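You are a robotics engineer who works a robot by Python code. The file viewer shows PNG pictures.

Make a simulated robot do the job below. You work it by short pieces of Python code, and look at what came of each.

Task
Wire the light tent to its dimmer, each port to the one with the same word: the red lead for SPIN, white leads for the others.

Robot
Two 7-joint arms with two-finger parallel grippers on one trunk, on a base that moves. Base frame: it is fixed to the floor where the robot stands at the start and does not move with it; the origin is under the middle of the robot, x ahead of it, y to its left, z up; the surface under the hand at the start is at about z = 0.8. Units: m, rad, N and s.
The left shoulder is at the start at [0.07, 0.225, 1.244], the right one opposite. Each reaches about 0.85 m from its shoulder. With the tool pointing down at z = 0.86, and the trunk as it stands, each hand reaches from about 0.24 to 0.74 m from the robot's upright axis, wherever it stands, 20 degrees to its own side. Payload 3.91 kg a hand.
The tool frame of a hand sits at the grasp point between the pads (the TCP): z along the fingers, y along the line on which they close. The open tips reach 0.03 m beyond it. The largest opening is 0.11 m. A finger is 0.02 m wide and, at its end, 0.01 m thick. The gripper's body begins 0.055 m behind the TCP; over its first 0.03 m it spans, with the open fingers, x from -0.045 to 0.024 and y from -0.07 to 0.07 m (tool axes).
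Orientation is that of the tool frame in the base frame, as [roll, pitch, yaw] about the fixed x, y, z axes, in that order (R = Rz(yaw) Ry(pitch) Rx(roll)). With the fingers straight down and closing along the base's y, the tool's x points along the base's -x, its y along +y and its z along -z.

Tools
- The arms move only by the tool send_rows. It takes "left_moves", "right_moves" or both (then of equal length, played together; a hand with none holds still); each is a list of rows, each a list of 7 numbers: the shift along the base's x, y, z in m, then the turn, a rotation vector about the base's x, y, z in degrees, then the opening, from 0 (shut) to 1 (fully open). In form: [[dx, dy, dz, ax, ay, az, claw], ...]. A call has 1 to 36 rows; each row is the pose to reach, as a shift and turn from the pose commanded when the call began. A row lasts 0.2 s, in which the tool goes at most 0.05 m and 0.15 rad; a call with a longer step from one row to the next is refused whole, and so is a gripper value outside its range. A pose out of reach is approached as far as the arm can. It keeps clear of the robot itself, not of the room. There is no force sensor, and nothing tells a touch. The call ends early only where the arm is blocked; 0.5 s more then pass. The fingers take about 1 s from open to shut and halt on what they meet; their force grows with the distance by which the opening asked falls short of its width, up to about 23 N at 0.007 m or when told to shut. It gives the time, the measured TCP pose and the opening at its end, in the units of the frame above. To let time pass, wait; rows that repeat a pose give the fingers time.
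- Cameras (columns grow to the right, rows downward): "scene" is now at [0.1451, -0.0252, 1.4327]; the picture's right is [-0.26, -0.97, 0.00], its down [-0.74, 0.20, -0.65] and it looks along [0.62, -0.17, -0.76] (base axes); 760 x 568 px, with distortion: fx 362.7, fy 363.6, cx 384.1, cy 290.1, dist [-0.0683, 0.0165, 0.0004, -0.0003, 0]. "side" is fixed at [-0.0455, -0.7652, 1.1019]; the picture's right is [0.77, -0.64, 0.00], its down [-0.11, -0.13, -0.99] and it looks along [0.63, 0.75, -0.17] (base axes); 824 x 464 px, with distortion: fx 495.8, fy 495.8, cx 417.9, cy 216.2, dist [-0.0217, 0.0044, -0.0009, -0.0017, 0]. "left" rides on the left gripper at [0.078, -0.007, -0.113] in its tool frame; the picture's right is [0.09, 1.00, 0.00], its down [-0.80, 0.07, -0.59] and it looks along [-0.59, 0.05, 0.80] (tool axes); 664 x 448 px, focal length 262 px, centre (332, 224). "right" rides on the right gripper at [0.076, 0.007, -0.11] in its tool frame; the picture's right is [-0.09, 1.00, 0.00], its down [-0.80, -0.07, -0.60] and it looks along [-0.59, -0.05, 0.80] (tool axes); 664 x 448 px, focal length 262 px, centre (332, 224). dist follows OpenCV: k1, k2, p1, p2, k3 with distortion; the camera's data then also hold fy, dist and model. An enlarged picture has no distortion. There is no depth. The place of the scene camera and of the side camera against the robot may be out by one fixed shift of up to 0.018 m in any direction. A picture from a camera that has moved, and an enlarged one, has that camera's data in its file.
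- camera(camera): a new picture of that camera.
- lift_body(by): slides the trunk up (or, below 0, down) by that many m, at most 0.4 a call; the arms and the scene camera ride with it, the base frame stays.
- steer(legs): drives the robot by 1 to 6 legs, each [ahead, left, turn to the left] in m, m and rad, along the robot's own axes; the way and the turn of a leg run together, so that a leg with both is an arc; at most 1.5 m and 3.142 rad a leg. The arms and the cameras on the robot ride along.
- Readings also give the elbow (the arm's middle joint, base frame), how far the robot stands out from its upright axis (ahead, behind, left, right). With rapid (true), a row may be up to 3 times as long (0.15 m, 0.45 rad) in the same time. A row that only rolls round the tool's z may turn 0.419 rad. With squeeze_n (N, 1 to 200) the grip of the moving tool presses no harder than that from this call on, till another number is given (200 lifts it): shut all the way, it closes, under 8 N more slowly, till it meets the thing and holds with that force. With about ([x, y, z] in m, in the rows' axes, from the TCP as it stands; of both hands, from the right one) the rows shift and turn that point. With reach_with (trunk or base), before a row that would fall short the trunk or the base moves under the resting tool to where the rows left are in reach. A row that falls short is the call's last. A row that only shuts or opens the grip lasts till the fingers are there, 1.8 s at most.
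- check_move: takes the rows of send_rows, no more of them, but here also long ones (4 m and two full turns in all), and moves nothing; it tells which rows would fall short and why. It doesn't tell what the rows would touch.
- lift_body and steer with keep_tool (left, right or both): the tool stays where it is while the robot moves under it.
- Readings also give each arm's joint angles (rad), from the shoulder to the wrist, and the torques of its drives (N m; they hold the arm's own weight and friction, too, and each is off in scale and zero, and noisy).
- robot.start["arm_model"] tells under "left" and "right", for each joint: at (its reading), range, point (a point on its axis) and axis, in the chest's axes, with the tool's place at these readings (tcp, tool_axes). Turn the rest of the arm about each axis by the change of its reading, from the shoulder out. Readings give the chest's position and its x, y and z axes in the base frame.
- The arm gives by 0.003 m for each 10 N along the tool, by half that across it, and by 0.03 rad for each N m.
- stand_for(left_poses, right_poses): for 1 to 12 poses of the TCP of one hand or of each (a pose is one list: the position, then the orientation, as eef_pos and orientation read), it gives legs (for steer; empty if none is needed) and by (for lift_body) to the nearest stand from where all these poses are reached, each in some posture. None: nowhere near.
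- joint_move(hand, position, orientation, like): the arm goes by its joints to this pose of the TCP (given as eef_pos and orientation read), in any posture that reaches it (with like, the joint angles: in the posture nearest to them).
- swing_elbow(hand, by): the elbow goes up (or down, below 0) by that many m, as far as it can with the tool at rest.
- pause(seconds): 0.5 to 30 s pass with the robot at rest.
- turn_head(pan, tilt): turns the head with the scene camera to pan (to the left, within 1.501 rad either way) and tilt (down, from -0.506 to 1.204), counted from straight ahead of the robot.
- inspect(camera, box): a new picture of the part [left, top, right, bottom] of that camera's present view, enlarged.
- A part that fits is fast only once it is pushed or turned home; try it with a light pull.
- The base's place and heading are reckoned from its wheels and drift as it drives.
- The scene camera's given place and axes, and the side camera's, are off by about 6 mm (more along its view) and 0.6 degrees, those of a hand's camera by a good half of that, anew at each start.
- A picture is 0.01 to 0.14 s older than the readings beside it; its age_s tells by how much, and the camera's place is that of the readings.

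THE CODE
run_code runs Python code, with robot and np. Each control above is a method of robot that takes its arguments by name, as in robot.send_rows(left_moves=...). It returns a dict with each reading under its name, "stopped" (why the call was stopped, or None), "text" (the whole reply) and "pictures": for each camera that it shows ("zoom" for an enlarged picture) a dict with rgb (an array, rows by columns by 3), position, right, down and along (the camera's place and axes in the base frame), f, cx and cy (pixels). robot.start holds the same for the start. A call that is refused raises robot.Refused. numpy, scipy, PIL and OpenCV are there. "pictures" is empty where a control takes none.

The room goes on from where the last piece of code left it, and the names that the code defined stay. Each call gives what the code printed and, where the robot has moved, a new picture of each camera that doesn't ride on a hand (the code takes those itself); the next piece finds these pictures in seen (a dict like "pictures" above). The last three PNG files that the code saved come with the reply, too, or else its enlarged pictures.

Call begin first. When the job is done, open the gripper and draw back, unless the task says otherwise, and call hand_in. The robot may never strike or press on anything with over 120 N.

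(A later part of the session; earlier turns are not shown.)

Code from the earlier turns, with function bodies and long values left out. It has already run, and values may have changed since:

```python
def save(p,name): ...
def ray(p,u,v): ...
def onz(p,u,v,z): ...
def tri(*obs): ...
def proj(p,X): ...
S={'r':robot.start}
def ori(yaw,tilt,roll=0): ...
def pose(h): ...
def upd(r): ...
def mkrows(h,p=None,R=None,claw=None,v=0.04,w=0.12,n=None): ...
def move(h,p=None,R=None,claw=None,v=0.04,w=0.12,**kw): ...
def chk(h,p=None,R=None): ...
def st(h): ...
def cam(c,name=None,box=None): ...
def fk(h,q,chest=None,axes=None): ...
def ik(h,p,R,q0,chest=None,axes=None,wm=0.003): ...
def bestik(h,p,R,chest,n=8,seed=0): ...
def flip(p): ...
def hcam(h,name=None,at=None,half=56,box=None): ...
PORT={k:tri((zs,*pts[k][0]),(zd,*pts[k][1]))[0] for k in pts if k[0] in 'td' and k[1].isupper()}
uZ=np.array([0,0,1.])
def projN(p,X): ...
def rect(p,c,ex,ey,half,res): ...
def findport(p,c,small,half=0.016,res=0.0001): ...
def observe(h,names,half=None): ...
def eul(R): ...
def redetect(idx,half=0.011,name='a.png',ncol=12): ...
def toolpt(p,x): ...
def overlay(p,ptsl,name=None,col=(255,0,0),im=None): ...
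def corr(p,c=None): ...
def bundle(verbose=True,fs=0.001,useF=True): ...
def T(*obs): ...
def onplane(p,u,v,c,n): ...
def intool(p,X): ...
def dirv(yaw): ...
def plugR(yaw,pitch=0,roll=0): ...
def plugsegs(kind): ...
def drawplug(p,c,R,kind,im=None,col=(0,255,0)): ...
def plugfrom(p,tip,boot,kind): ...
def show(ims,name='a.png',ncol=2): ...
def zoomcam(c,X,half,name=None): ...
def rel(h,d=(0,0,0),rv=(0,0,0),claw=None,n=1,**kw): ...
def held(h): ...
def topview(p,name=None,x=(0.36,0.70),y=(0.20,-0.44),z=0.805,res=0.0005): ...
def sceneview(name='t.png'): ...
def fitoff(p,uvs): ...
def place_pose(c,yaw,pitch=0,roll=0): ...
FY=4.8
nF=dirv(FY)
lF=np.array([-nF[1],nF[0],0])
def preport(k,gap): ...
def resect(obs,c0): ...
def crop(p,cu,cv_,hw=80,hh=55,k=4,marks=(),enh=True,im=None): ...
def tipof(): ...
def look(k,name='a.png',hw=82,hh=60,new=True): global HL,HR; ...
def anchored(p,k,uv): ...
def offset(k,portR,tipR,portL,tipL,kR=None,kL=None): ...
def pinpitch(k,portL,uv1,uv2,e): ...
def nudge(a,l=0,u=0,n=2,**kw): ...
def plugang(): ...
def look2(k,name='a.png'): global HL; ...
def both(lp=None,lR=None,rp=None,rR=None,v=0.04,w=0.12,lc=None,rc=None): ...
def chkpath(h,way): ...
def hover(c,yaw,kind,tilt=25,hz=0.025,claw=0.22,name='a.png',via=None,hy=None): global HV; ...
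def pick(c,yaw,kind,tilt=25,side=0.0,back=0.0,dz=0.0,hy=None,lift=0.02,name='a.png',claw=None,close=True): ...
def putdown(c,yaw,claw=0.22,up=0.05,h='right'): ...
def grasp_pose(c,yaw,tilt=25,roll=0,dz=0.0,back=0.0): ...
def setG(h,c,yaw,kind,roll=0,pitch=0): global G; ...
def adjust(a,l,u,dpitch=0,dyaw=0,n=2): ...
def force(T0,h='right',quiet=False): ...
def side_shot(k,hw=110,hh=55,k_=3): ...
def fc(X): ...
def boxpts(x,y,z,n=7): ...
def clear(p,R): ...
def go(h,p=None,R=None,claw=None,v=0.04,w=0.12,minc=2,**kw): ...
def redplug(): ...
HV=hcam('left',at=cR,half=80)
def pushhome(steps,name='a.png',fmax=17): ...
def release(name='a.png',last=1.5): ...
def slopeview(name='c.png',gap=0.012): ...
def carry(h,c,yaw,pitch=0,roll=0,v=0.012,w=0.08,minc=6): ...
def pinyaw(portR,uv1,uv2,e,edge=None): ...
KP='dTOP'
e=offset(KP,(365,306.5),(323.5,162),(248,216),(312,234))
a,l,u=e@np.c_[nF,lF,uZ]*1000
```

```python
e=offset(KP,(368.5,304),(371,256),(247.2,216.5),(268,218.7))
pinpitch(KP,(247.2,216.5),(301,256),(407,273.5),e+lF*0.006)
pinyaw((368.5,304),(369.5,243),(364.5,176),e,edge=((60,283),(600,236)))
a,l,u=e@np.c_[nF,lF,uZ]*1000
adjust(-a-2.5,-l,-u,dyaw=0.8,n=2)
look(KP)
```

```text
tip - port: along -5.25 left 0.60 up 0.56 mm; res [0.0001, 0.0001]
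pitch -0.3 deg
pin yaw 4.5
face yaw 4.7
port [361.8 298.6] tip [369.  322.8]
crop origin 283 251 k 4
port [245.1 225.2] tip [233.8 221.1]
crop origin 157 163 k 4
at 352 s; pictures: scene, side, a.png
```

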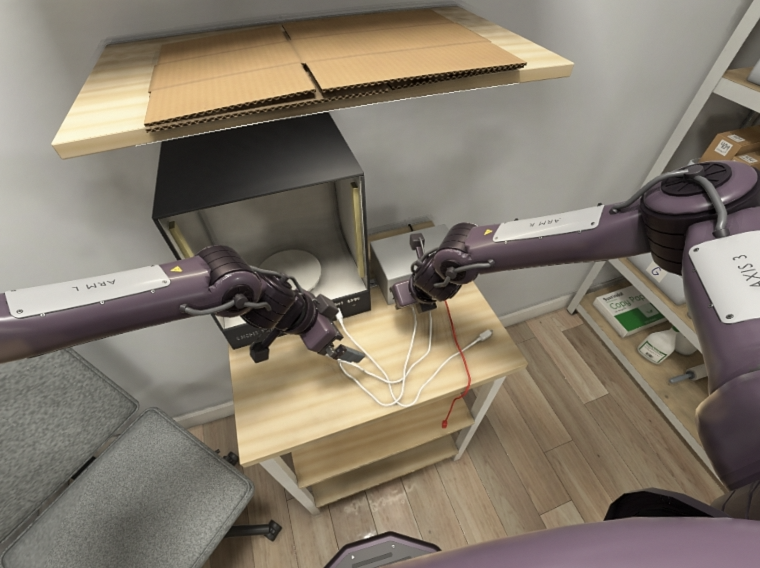

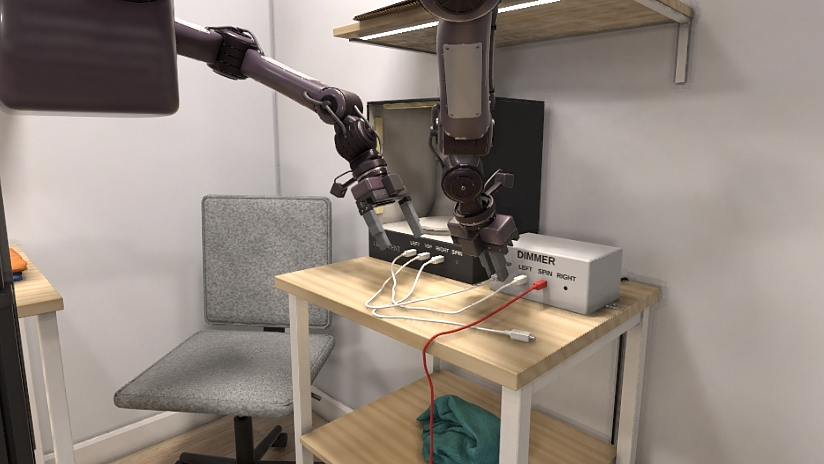

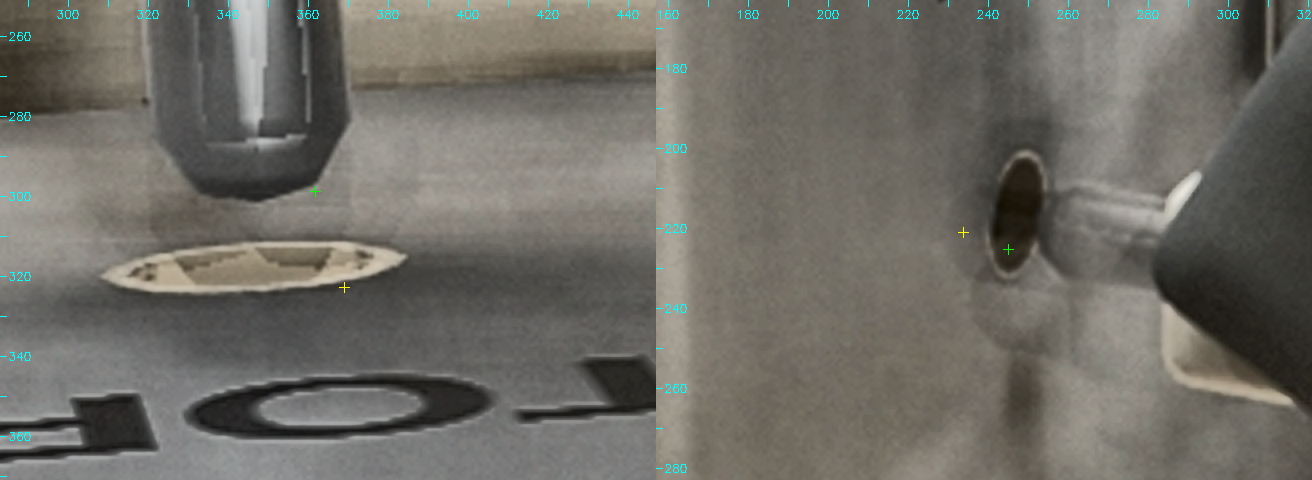

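```python
e=offset(KP,(346.5,317.5),(347.5,298),(247.2,216.5),(256,220))
a,l,u=e@np.c_[nF,lF,uZ]*1000
T0=np.array(S['r']['right_joint torques'])
nudge(0,-l,-u,n=1)
nudge(-a+3,0,0,n=3);force(T0)
look(KP)
```

```text
tip - port: along -2.12 left 0.22 up -0.40 mm; res [0.0001, 0.0001]
F(along,left,up) [ 2.8 -0.2  1. ] tip [5.2 1.3 1.2]
port [366.3 299.2] tip [382.4 349.5]
crop origin 292 264 k 4
port [244.7 225.6] tip [221.2 219.2]
crop origin 151 162 k 4
at 353 s; pictures: scene, side, a.png
```

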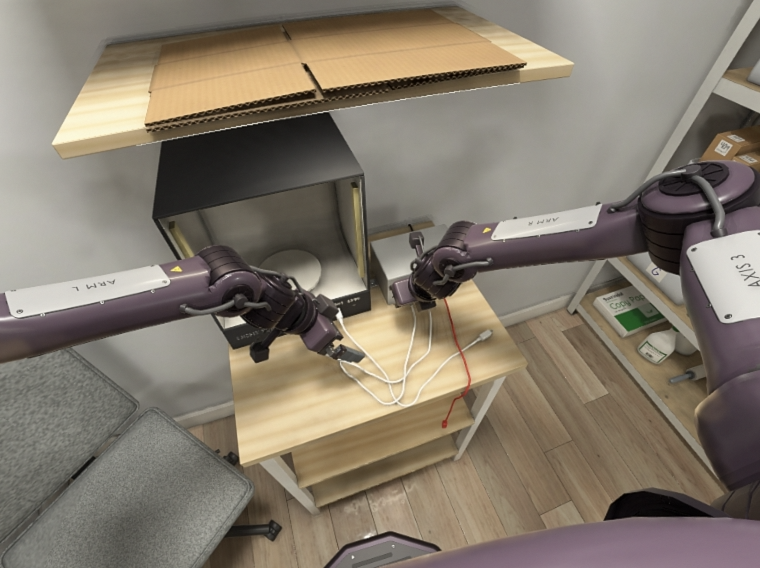

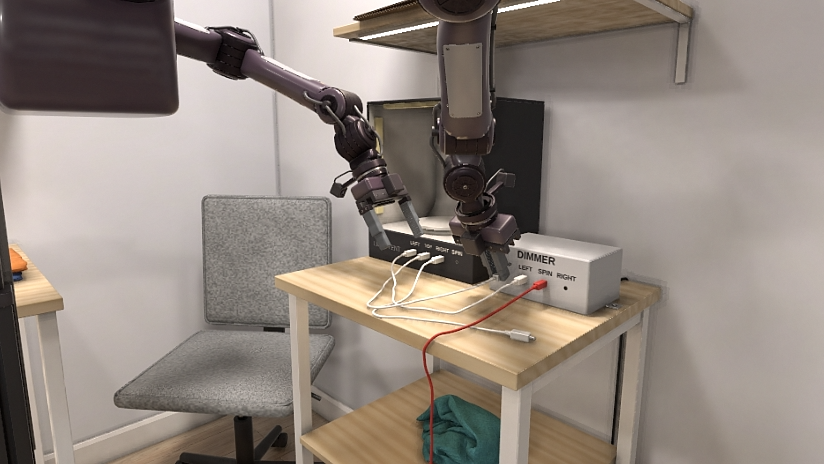

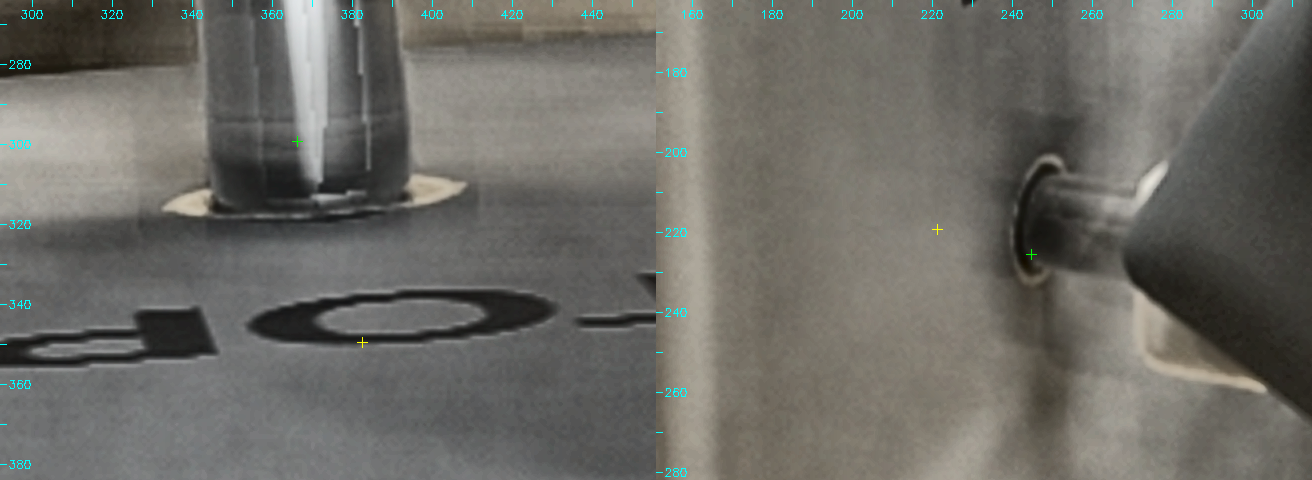

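```python
pushhome((4,4,2.5,1.5))
```

```text
F(along,left,up) [7.6 0.6 0.4] tip [6.7 0.9 0.7]
crop origin 149 158 k 3
F(along,left,up) [12.5  1.  -3.7] tip [8.6 2.  1.1]
crop origin 147 160 k 3
F(along,left,up) [ 9.9  0.7 -2. ] tip [12.3  1.6  1.7]
crop origin 147 160 k 3
F(along,left,up) [14.7  2.1 -4.7] tip [12.4  1.4  1.7]
crop origin 148 159 k 3
at 355 s; pictures: scene, side, a.png
```

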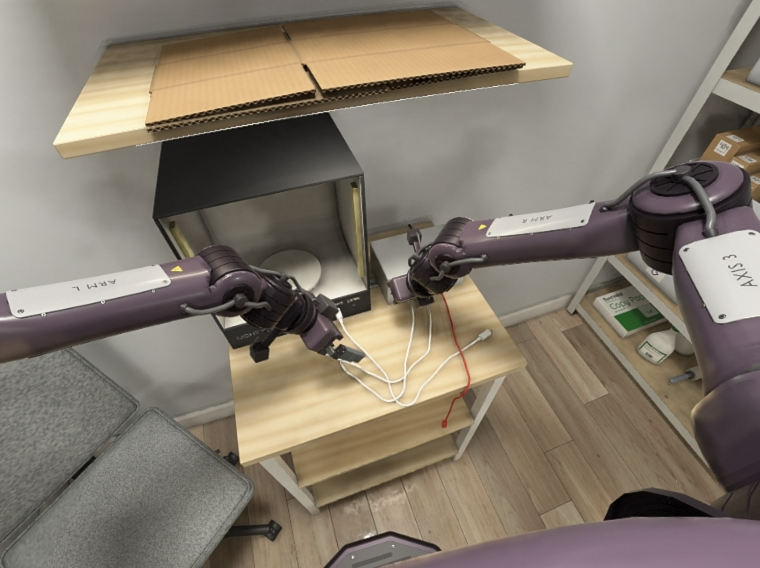

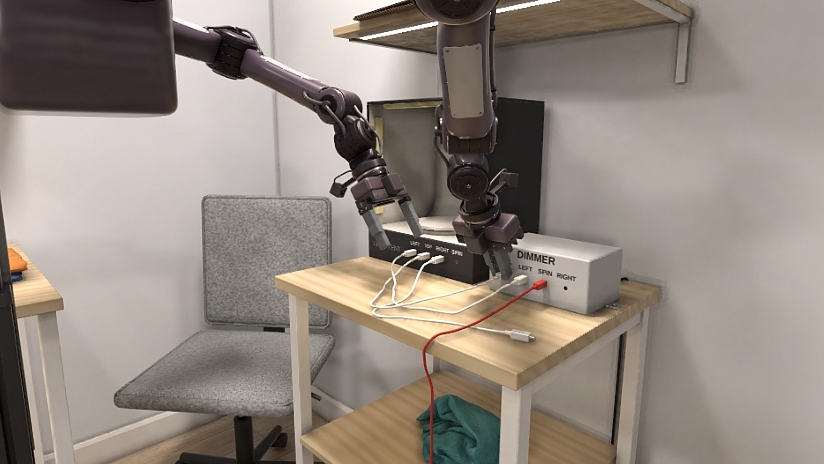

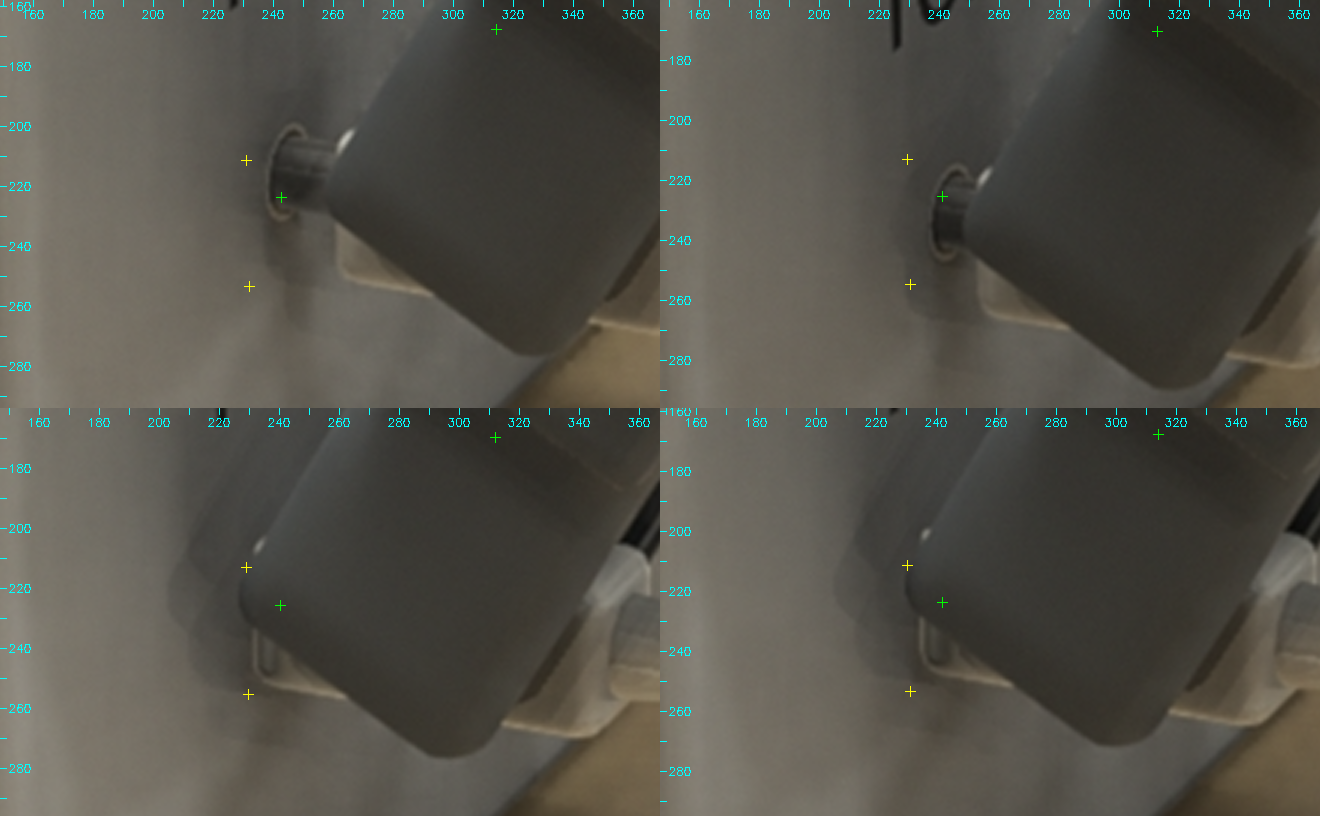

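```python
release(last=1.0)
save(hcam('right',at=PORT[KP]-nF*0.012+lF*-0.02,half=90),'b.png')
```

```text
F(along,left,up) [17.   1.5 -6.3] tip [12.3  1.5  1.6]
crop origin 148 159 k 3
F(along,left,up) [ 8.   1.1 -1.1] tip [12.4  1.6  1.8]
right [ 0.6088 -0.2073  0.8946] yaw -174.5 tilt -30.7 roll -0.1 w 0.023 q [1.548, 0.696, -2.117, 1.529, -0.597, -0.349, -0.902] elb [0.3065, -0.4057, 1.2817] t 358.4
crop origin 147 158 k 3
at 358 s; pictures: scene, side, a.png, b.png
```

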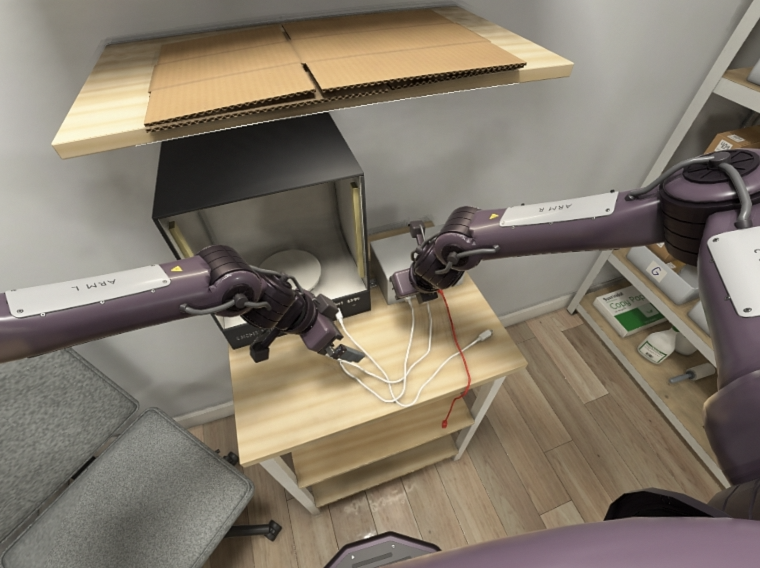

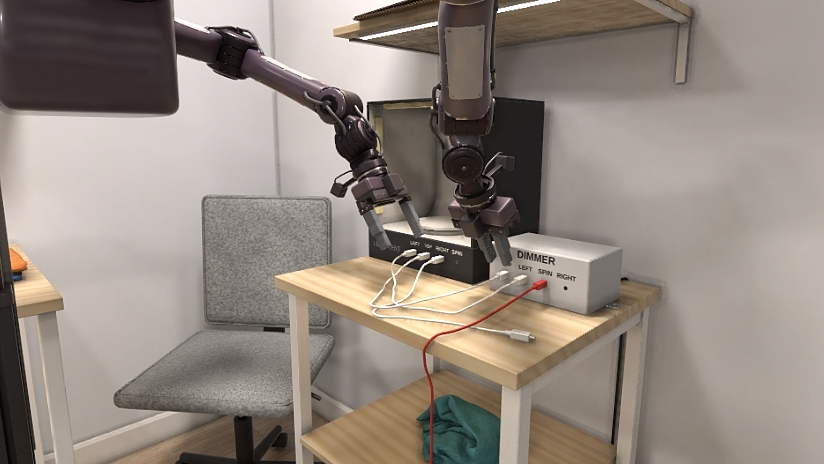

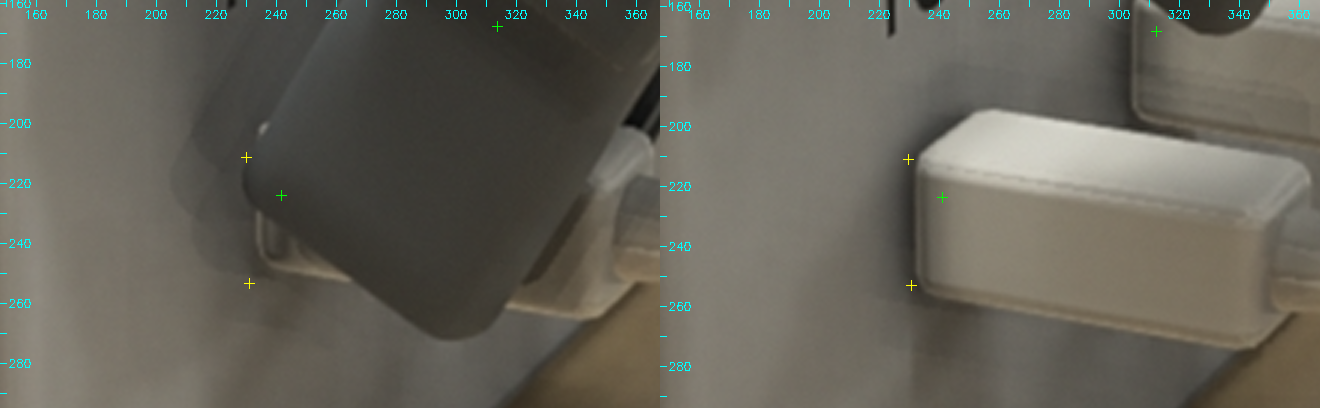

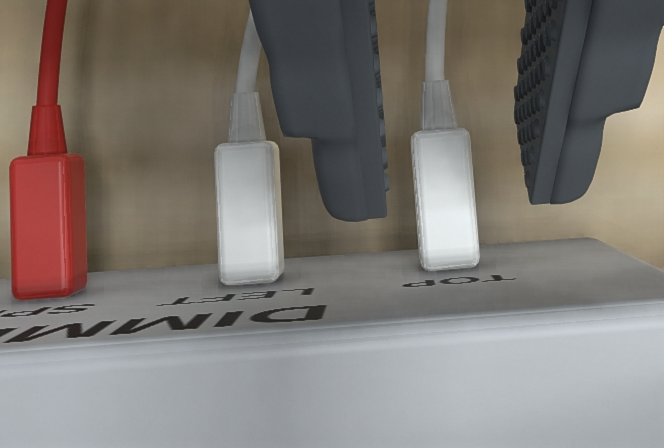

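```python
rel('right',-nF*0.04+uZ*0.03,n=3)
go('left',[0.50,0.06,0.95],ori(-71,30))
go('right',[0.53,-0.30,0.94],ori(150,-28))
hover([0.506,-0.354],-65,'w',tilt=-28,hy=115,hz=0.03)
```

```text
right [ 0.502  -0.3418  0.8636] yaw 115.0 tilt -27.7 roll -0.2 w 0.0242 q [1.436, 0.775, -2.023, 1.548, -1.197, -0.541, 0.393] elb [0.2947, -0.4214, 1.2611] t 365.6
at 366 s; pictures: scene, side, a.png
```

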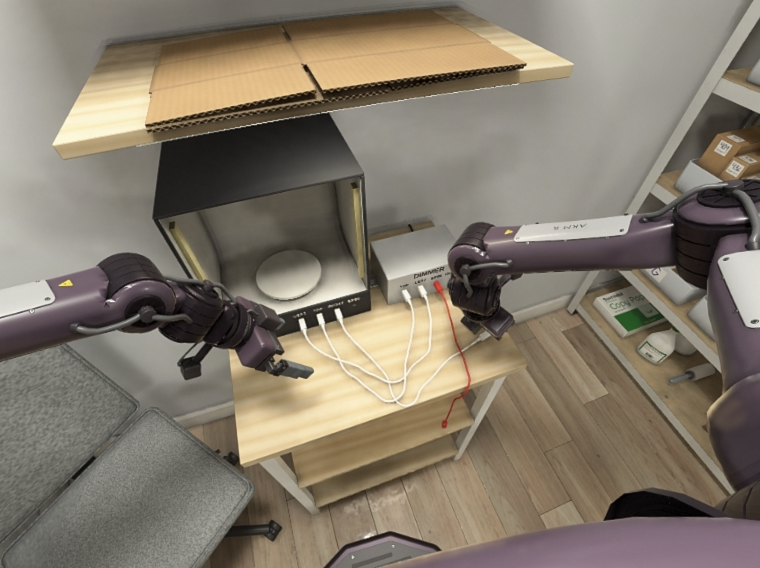

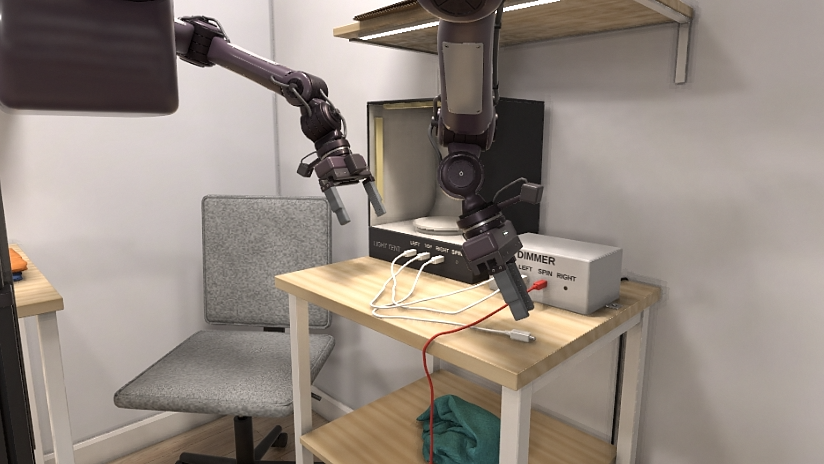

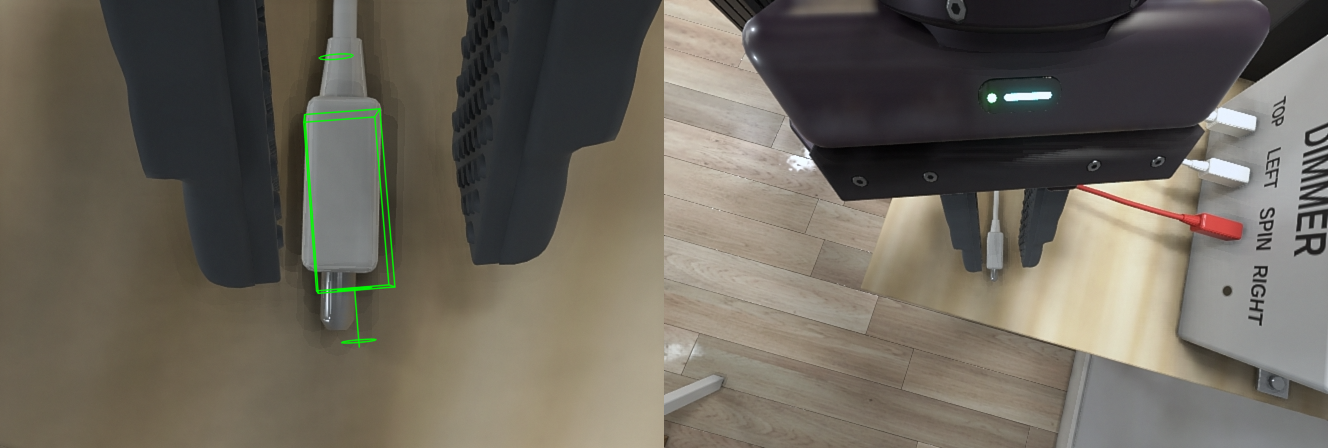

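```python
c,yaw=plugfrom(HV,(336,330),(345,39),'w')
pick(c,yaw,'w',tilt=-28,hy=yaw+180,back=-0.0015,claw=0.2,lift=0.02,dz=-0.0003)
```

```text
centre [ 0.504  -0.3518  0.807 ] yaw -71.3 len 0.0471
right [ 0.4984 -0.3371  0.833 ] yaw 108.3 tilt -27.8 roll 0.4 w 0.0222 q [1.353, 0.688, -2.005, 1.417, -1.204, -0.522, 0.49] elb [0.3068, -0.4003, 1.2398] t 368.9
{'c': array([0.0019, 0.    , 0.0304]), 'R': array([[ 0.8842, -0.    ,  0.4671],
       [ 0.    , -1.    ,  0.    ],
       [ 0.4671, -0.    , -0.8842]]), 'k': 'w'}
right [ 0.4982 -0.3381  0.854 ] yaw 108.7 tilt -27.7 roll 0.3 w 0.0108 q [1.389, 0.717, -1.988, 1.475, -1.255, -0.52, 0.504] elb [0.3037, -0.4101, 1.247] t 371.5
at 371 s; pictures: scene, side, a.png
```

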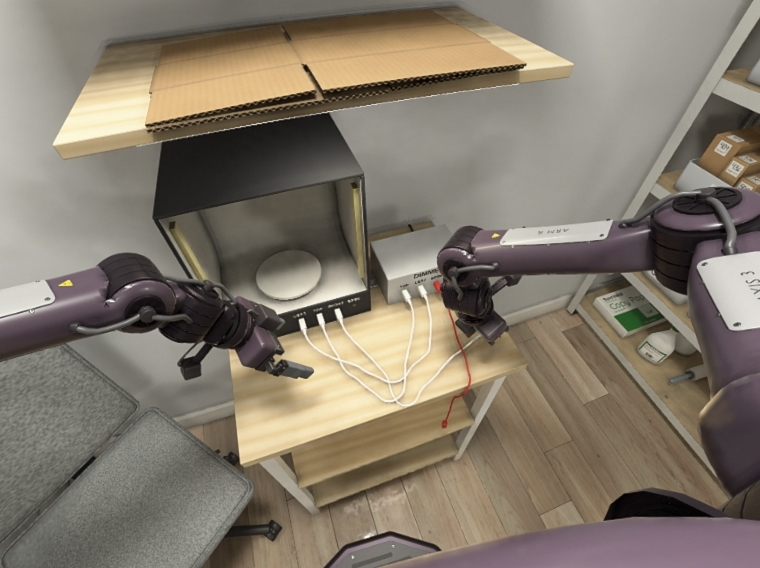

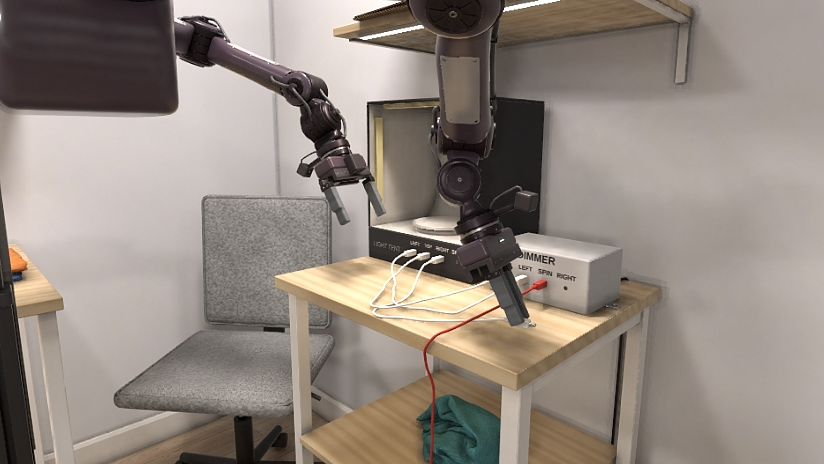

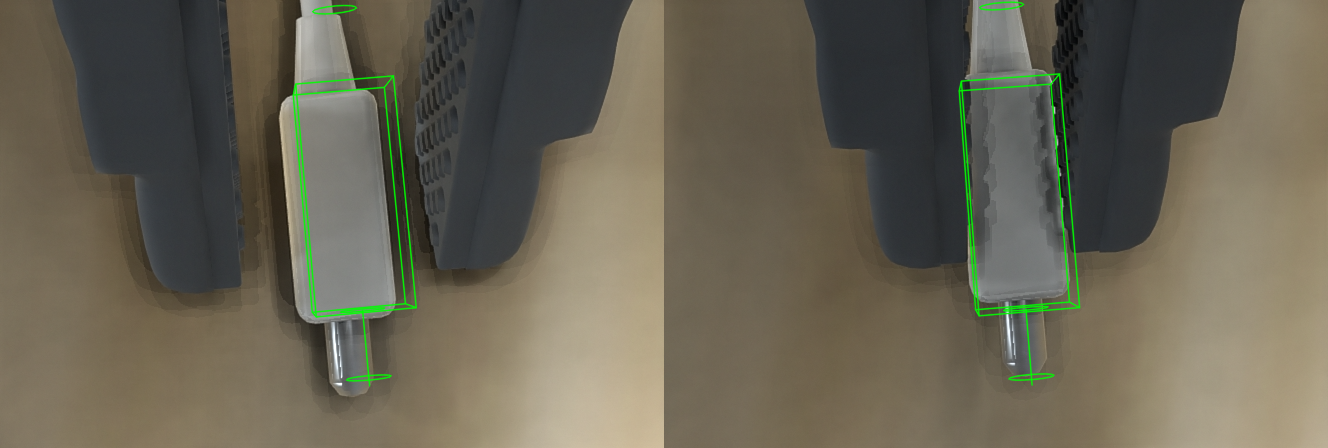

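```python
KP='dRIGHT'
carry('right',[0.54,-0.35,0.835],-40)
carry('right',[0.58,-0.337,0.841],-10)
carry('right',preport(KP,0.012),FY)
st('right')
go('left',[0.52,-0.05,0.935],ori(-71,30))
try:
    go('left',[0.525,-0.12,0.925],ori(-71,30))
except Exception as ex: print(ex)
st('left')
look(KP);save(HR,'b.png');slopeview('c.png')
```

```text
right [ 0.6031 -0.3301  0.8691] yaw -175.1 tilt -27.8 roll 0.2 w 0.0108 q [1.517, 0.887, -2.168, 1.422, -0.496, -0.173, -1.122] elb [0.2733, -0.4465, 1.2775] t 376.7
left [ 0.5279 -0.1185  0.9235] yaw -70.6 tilt 30.4 roll -0.0 w 0.11 q [1.459, 0.152, -1.904, 1.339, -0.67, -0.01, 1.525] elb [0.3673, 0.2513, 1.2582] t 379.2
port [364.3 287.4] tip [347.1 170.1]
crop origin 274 169 k 4
port [250.4 224.9] tip [297.1 235.2]
crop origin 192 170 k 4
crop origin 192 171 k 4
at 379 s; pictures: scene, side, a.png, b.png, c.png
```

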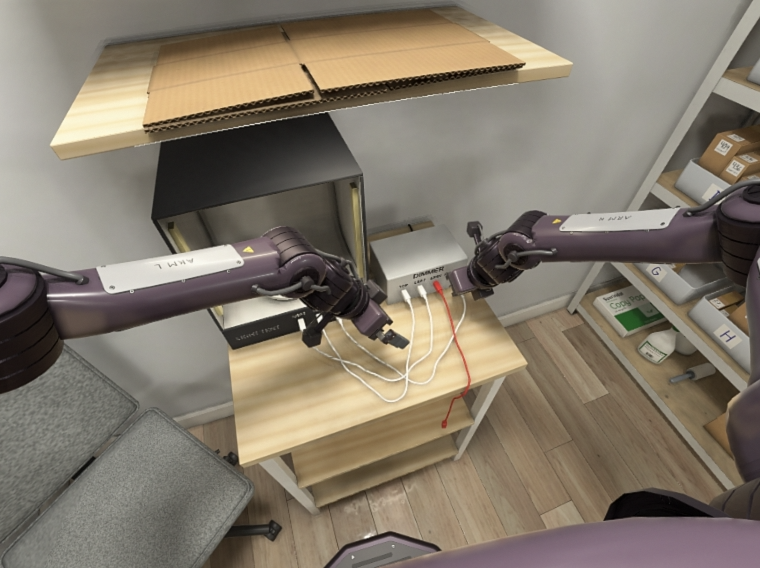

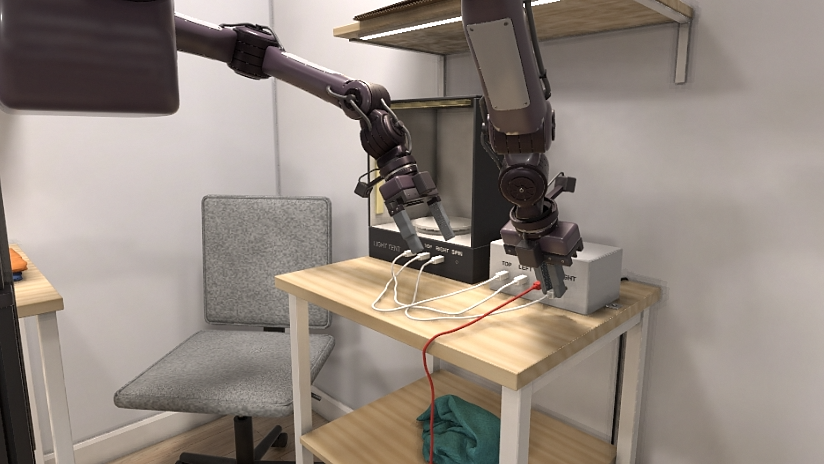

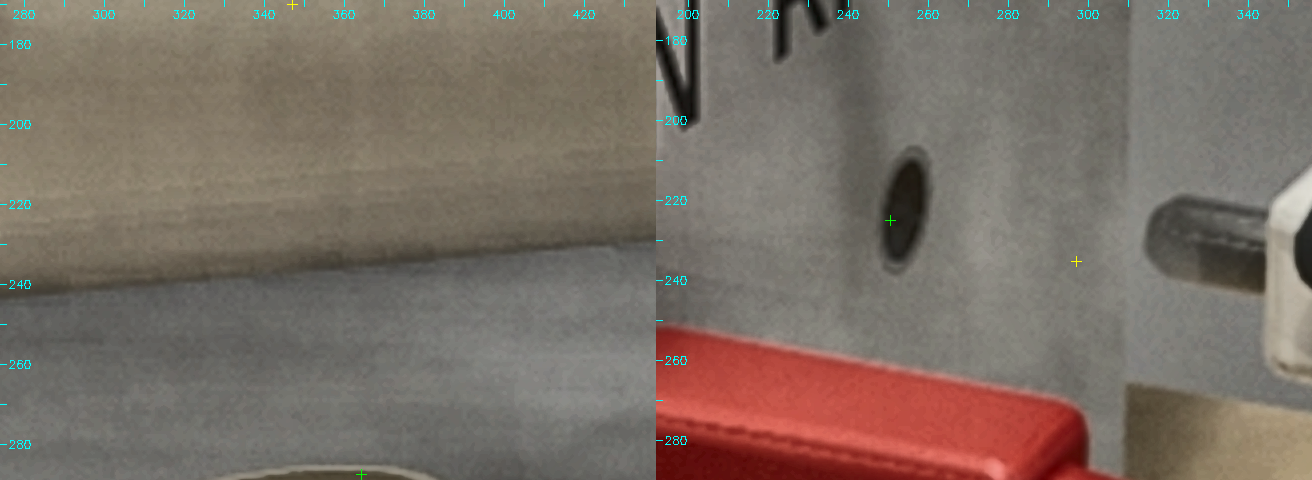

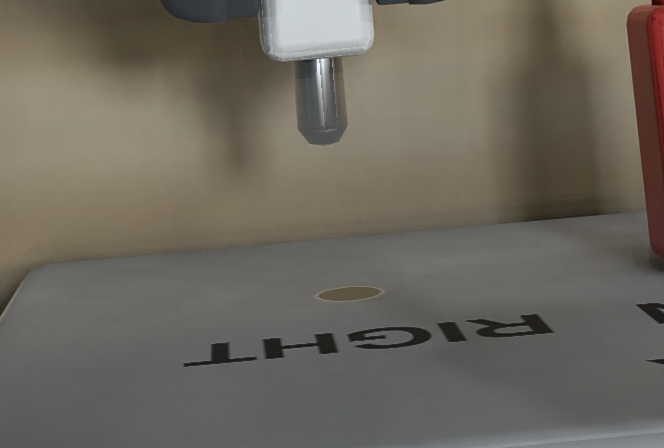

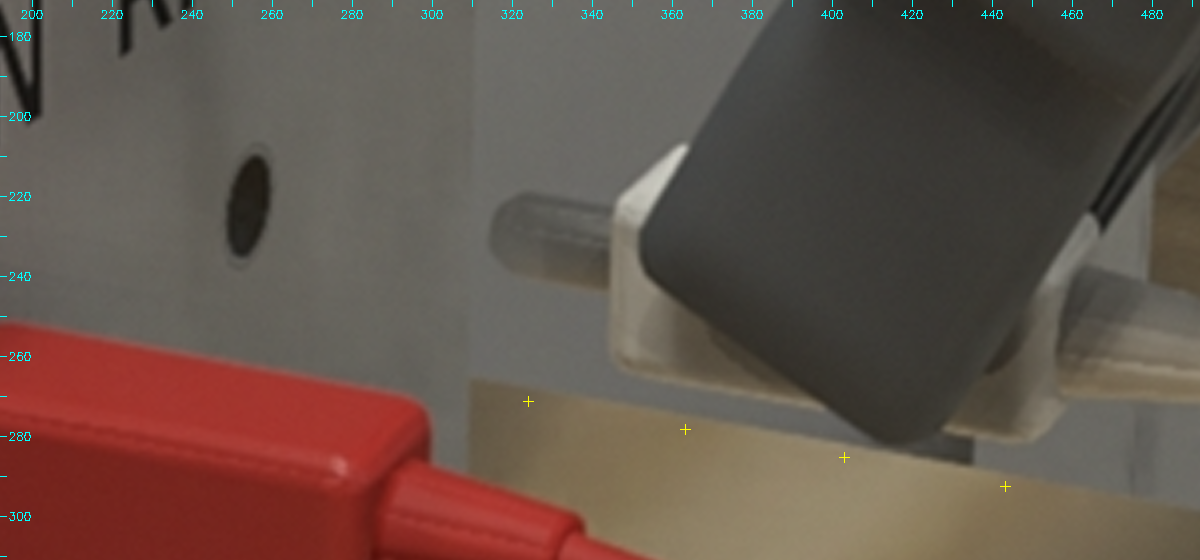

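```python
e=offset(KP,(349.5,293.5),(324,142),(254.2,222.3),(316.5,228.5))
pinpitch(KP,(254.2,222.3),(350,264.5),(447,281),e+lF*0.006)
pinyaw((349.5,293.5),(323,126),(319,59),e,edge=((45,264),(640,212)))
a,l,u=e@np.c_[nF,lF,uZ]*1000
adjust(-a-3.5,-l,-u,n=3)
look(KP);save(HR,'b.png')
```

```text
tip - port: along -15.84 left -1.43 up 0.55 mm; res [0.0, 0.0]
pitch -0.4 deg
pin yaw 3.6
face yaw 4.8
port [364.4 293.7] tip [381.1 279.4]
crop origin 291 227 k 4
port [251.3 224.7] tip [252.6 230.8]
crop origin 170 168 k 4
at 380 s; pictures: scene, side, a.png, b.png
```

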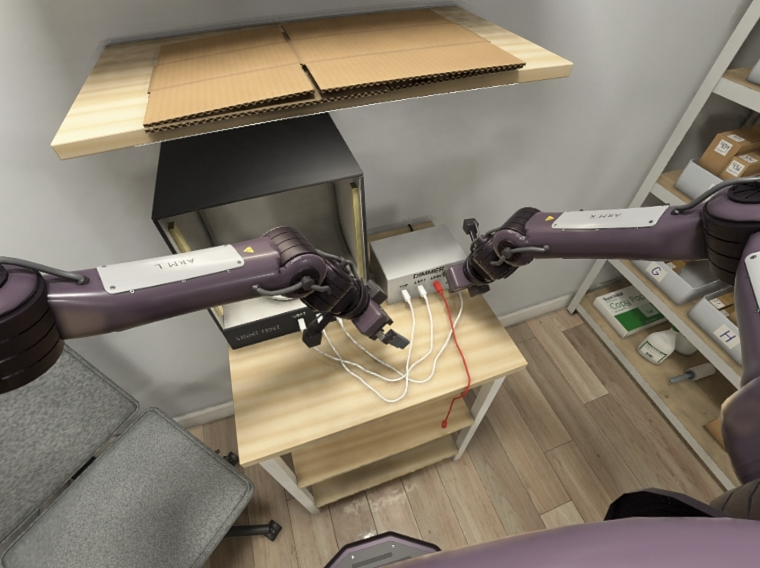

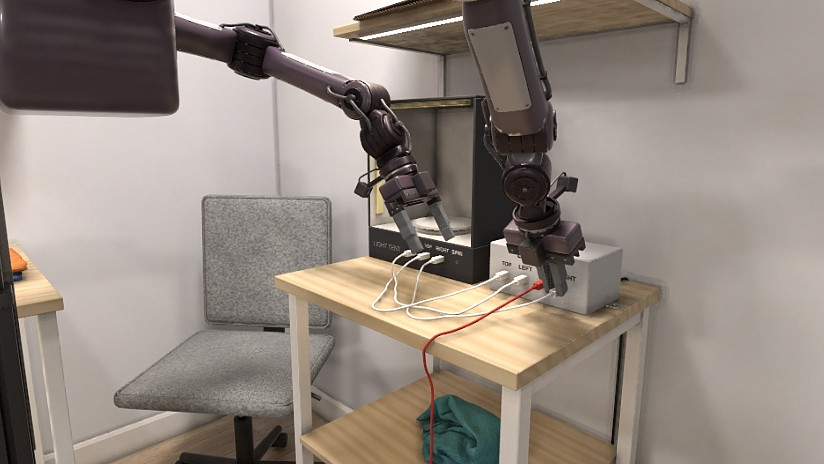

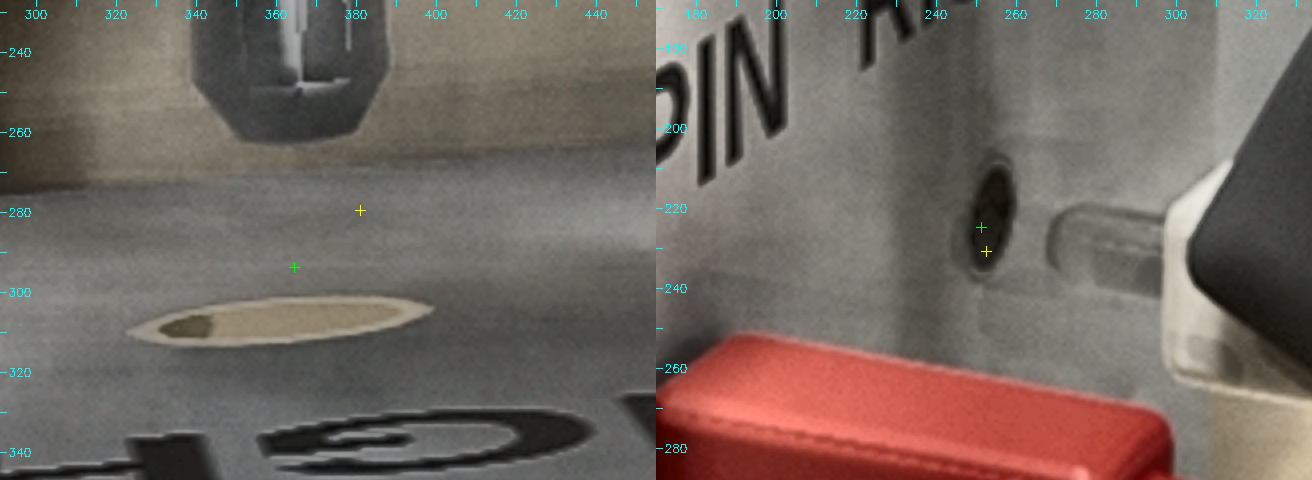

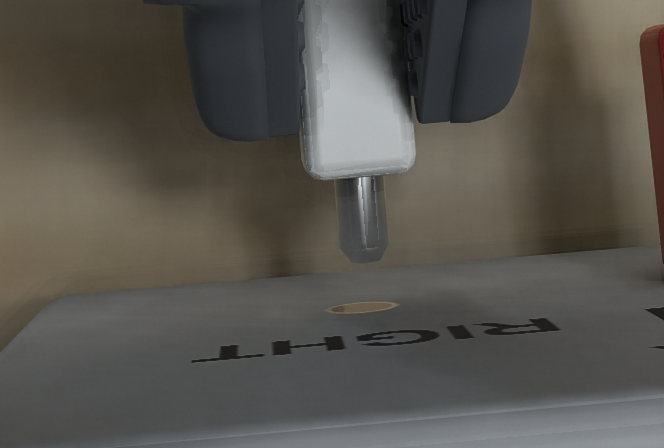

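```python
e=offset(KP,(361,307.3),(365,260),(254,222.5),(269.7,227.5))
a,l,u=e@np.c_[nF,lF,uZ]*1000
adjust(-a-2.2,-l,-u,n=2)
look(KP)
```

```text
tip - port: along -4.72 left 0.90 up -0.21 mm; res [0.0001, 0.0001]
port [366.6 297.5] tip [364.3 319.2]
crop origin 283 248 k 4
port [251.1 224.6] tip [243.6 222.6]
crop origin 165 164 k 4
at 381 s; pictures: scene, side, a.png
```

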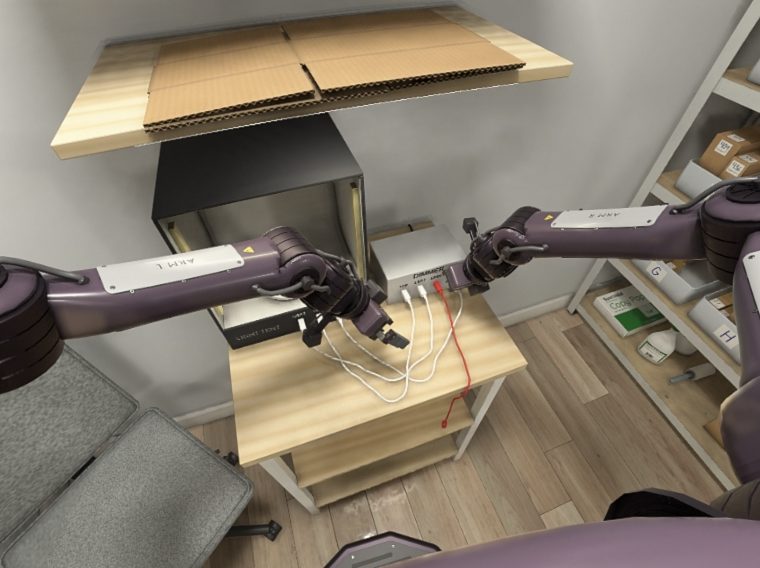

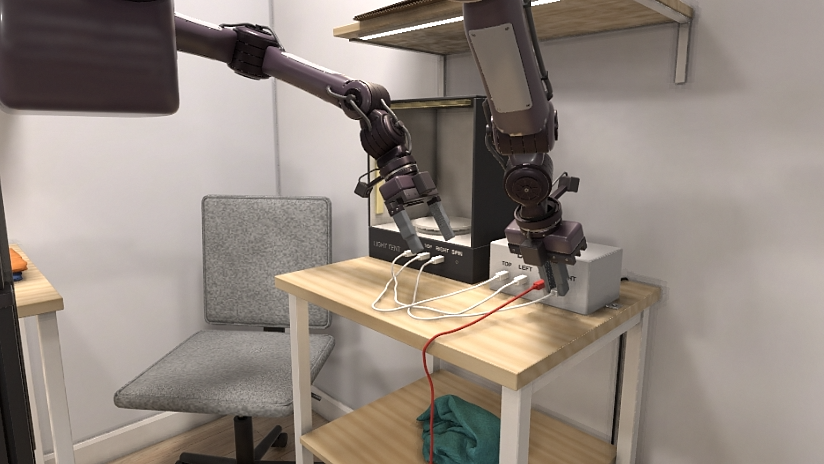

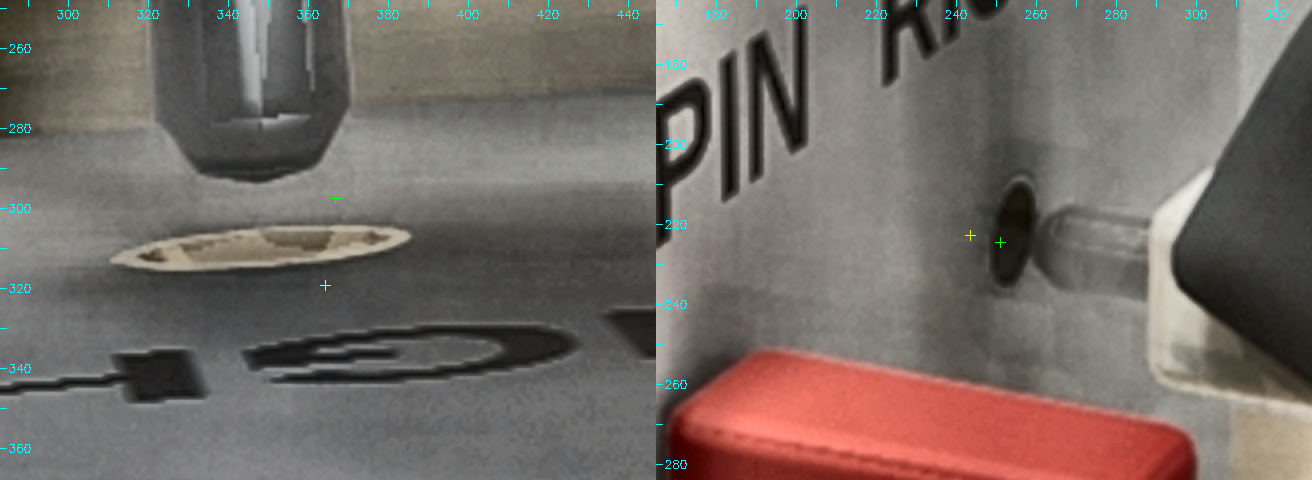

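```python
e=offset(KP,(348.3,310),(347.5,290.5),(254,222.3),(261.7,224.3))
a,l,u=e@np.c_[nF,lF,uZ]*1000
T0=np.array(S['r']['right_joint torques'])
nudge(-a+3,-l,-u,n=3);force(T0)
look(KP)
```

```text
tip - port: along -2.04 left 0.08 up -0.15 mm; res [0.0, 0.0]
F(along,left,up) [2.9 0.5 1.3] tip [ 5.5  0.2 -0.4]
port [364.2 298.8] tip [370.4 349.7]
crop origin 285 264 k 4
port [251.3 222.4] tip [230.7 220.8]
crop origin 159 162 k 4
at 382 s; pictures: scene, side, a.png
```

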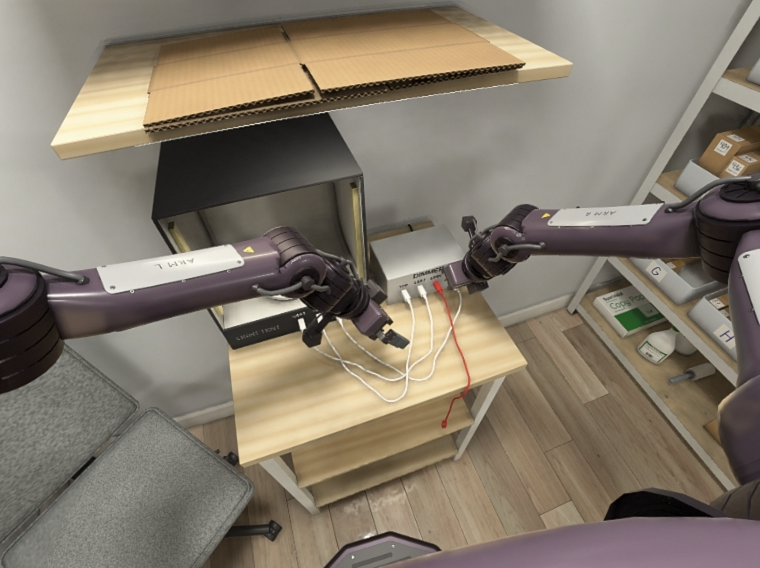

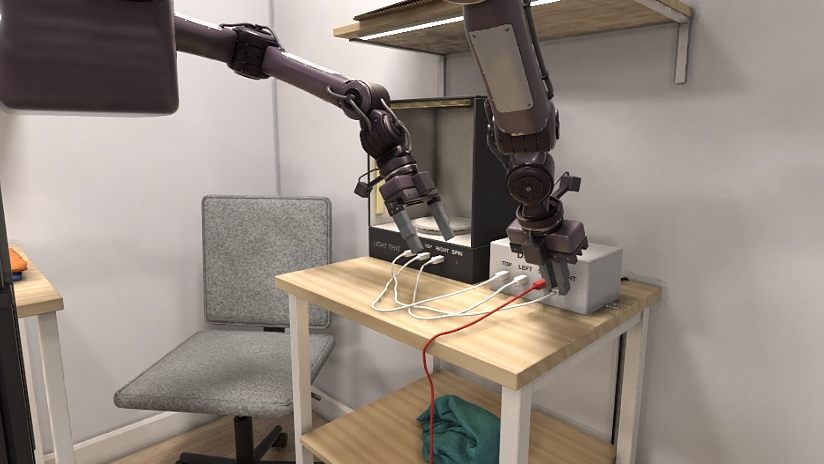

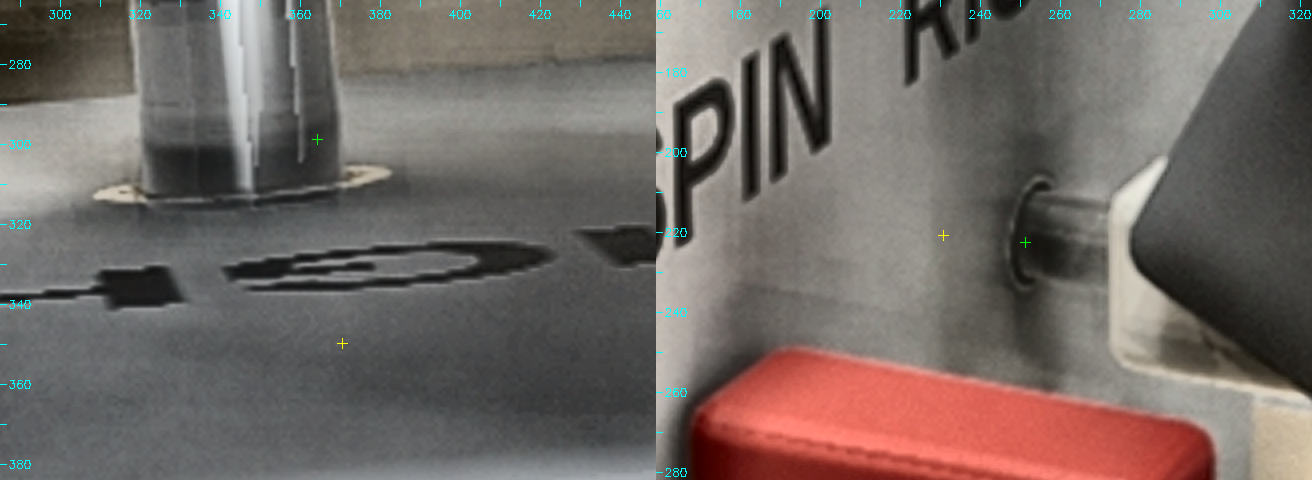

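```python
pushhome((4,4,2.5,1.5))
```

```text
F(along,left,up) [ 8.   0.7 -0.6] tip [ 8.1 -0.1 -0.8]
crop origin 154 159 k 3
F(along,left,up) [12.3  1.9 -1.6] tip [ 9.5  0.4 -0.4]
crop origin 155 159 k 3
F(along,left,up) [11.8  1.6 -2.1] tip [13.7  0.1 -0.6]
crop origin 158 159 k 3
F(along,left,up) [14.   1.3 -4.4] tip [13.7  0.2 -0.7]
crop origin 157 158 k 3
at 385 s; pictures: scene, side, a.png
```

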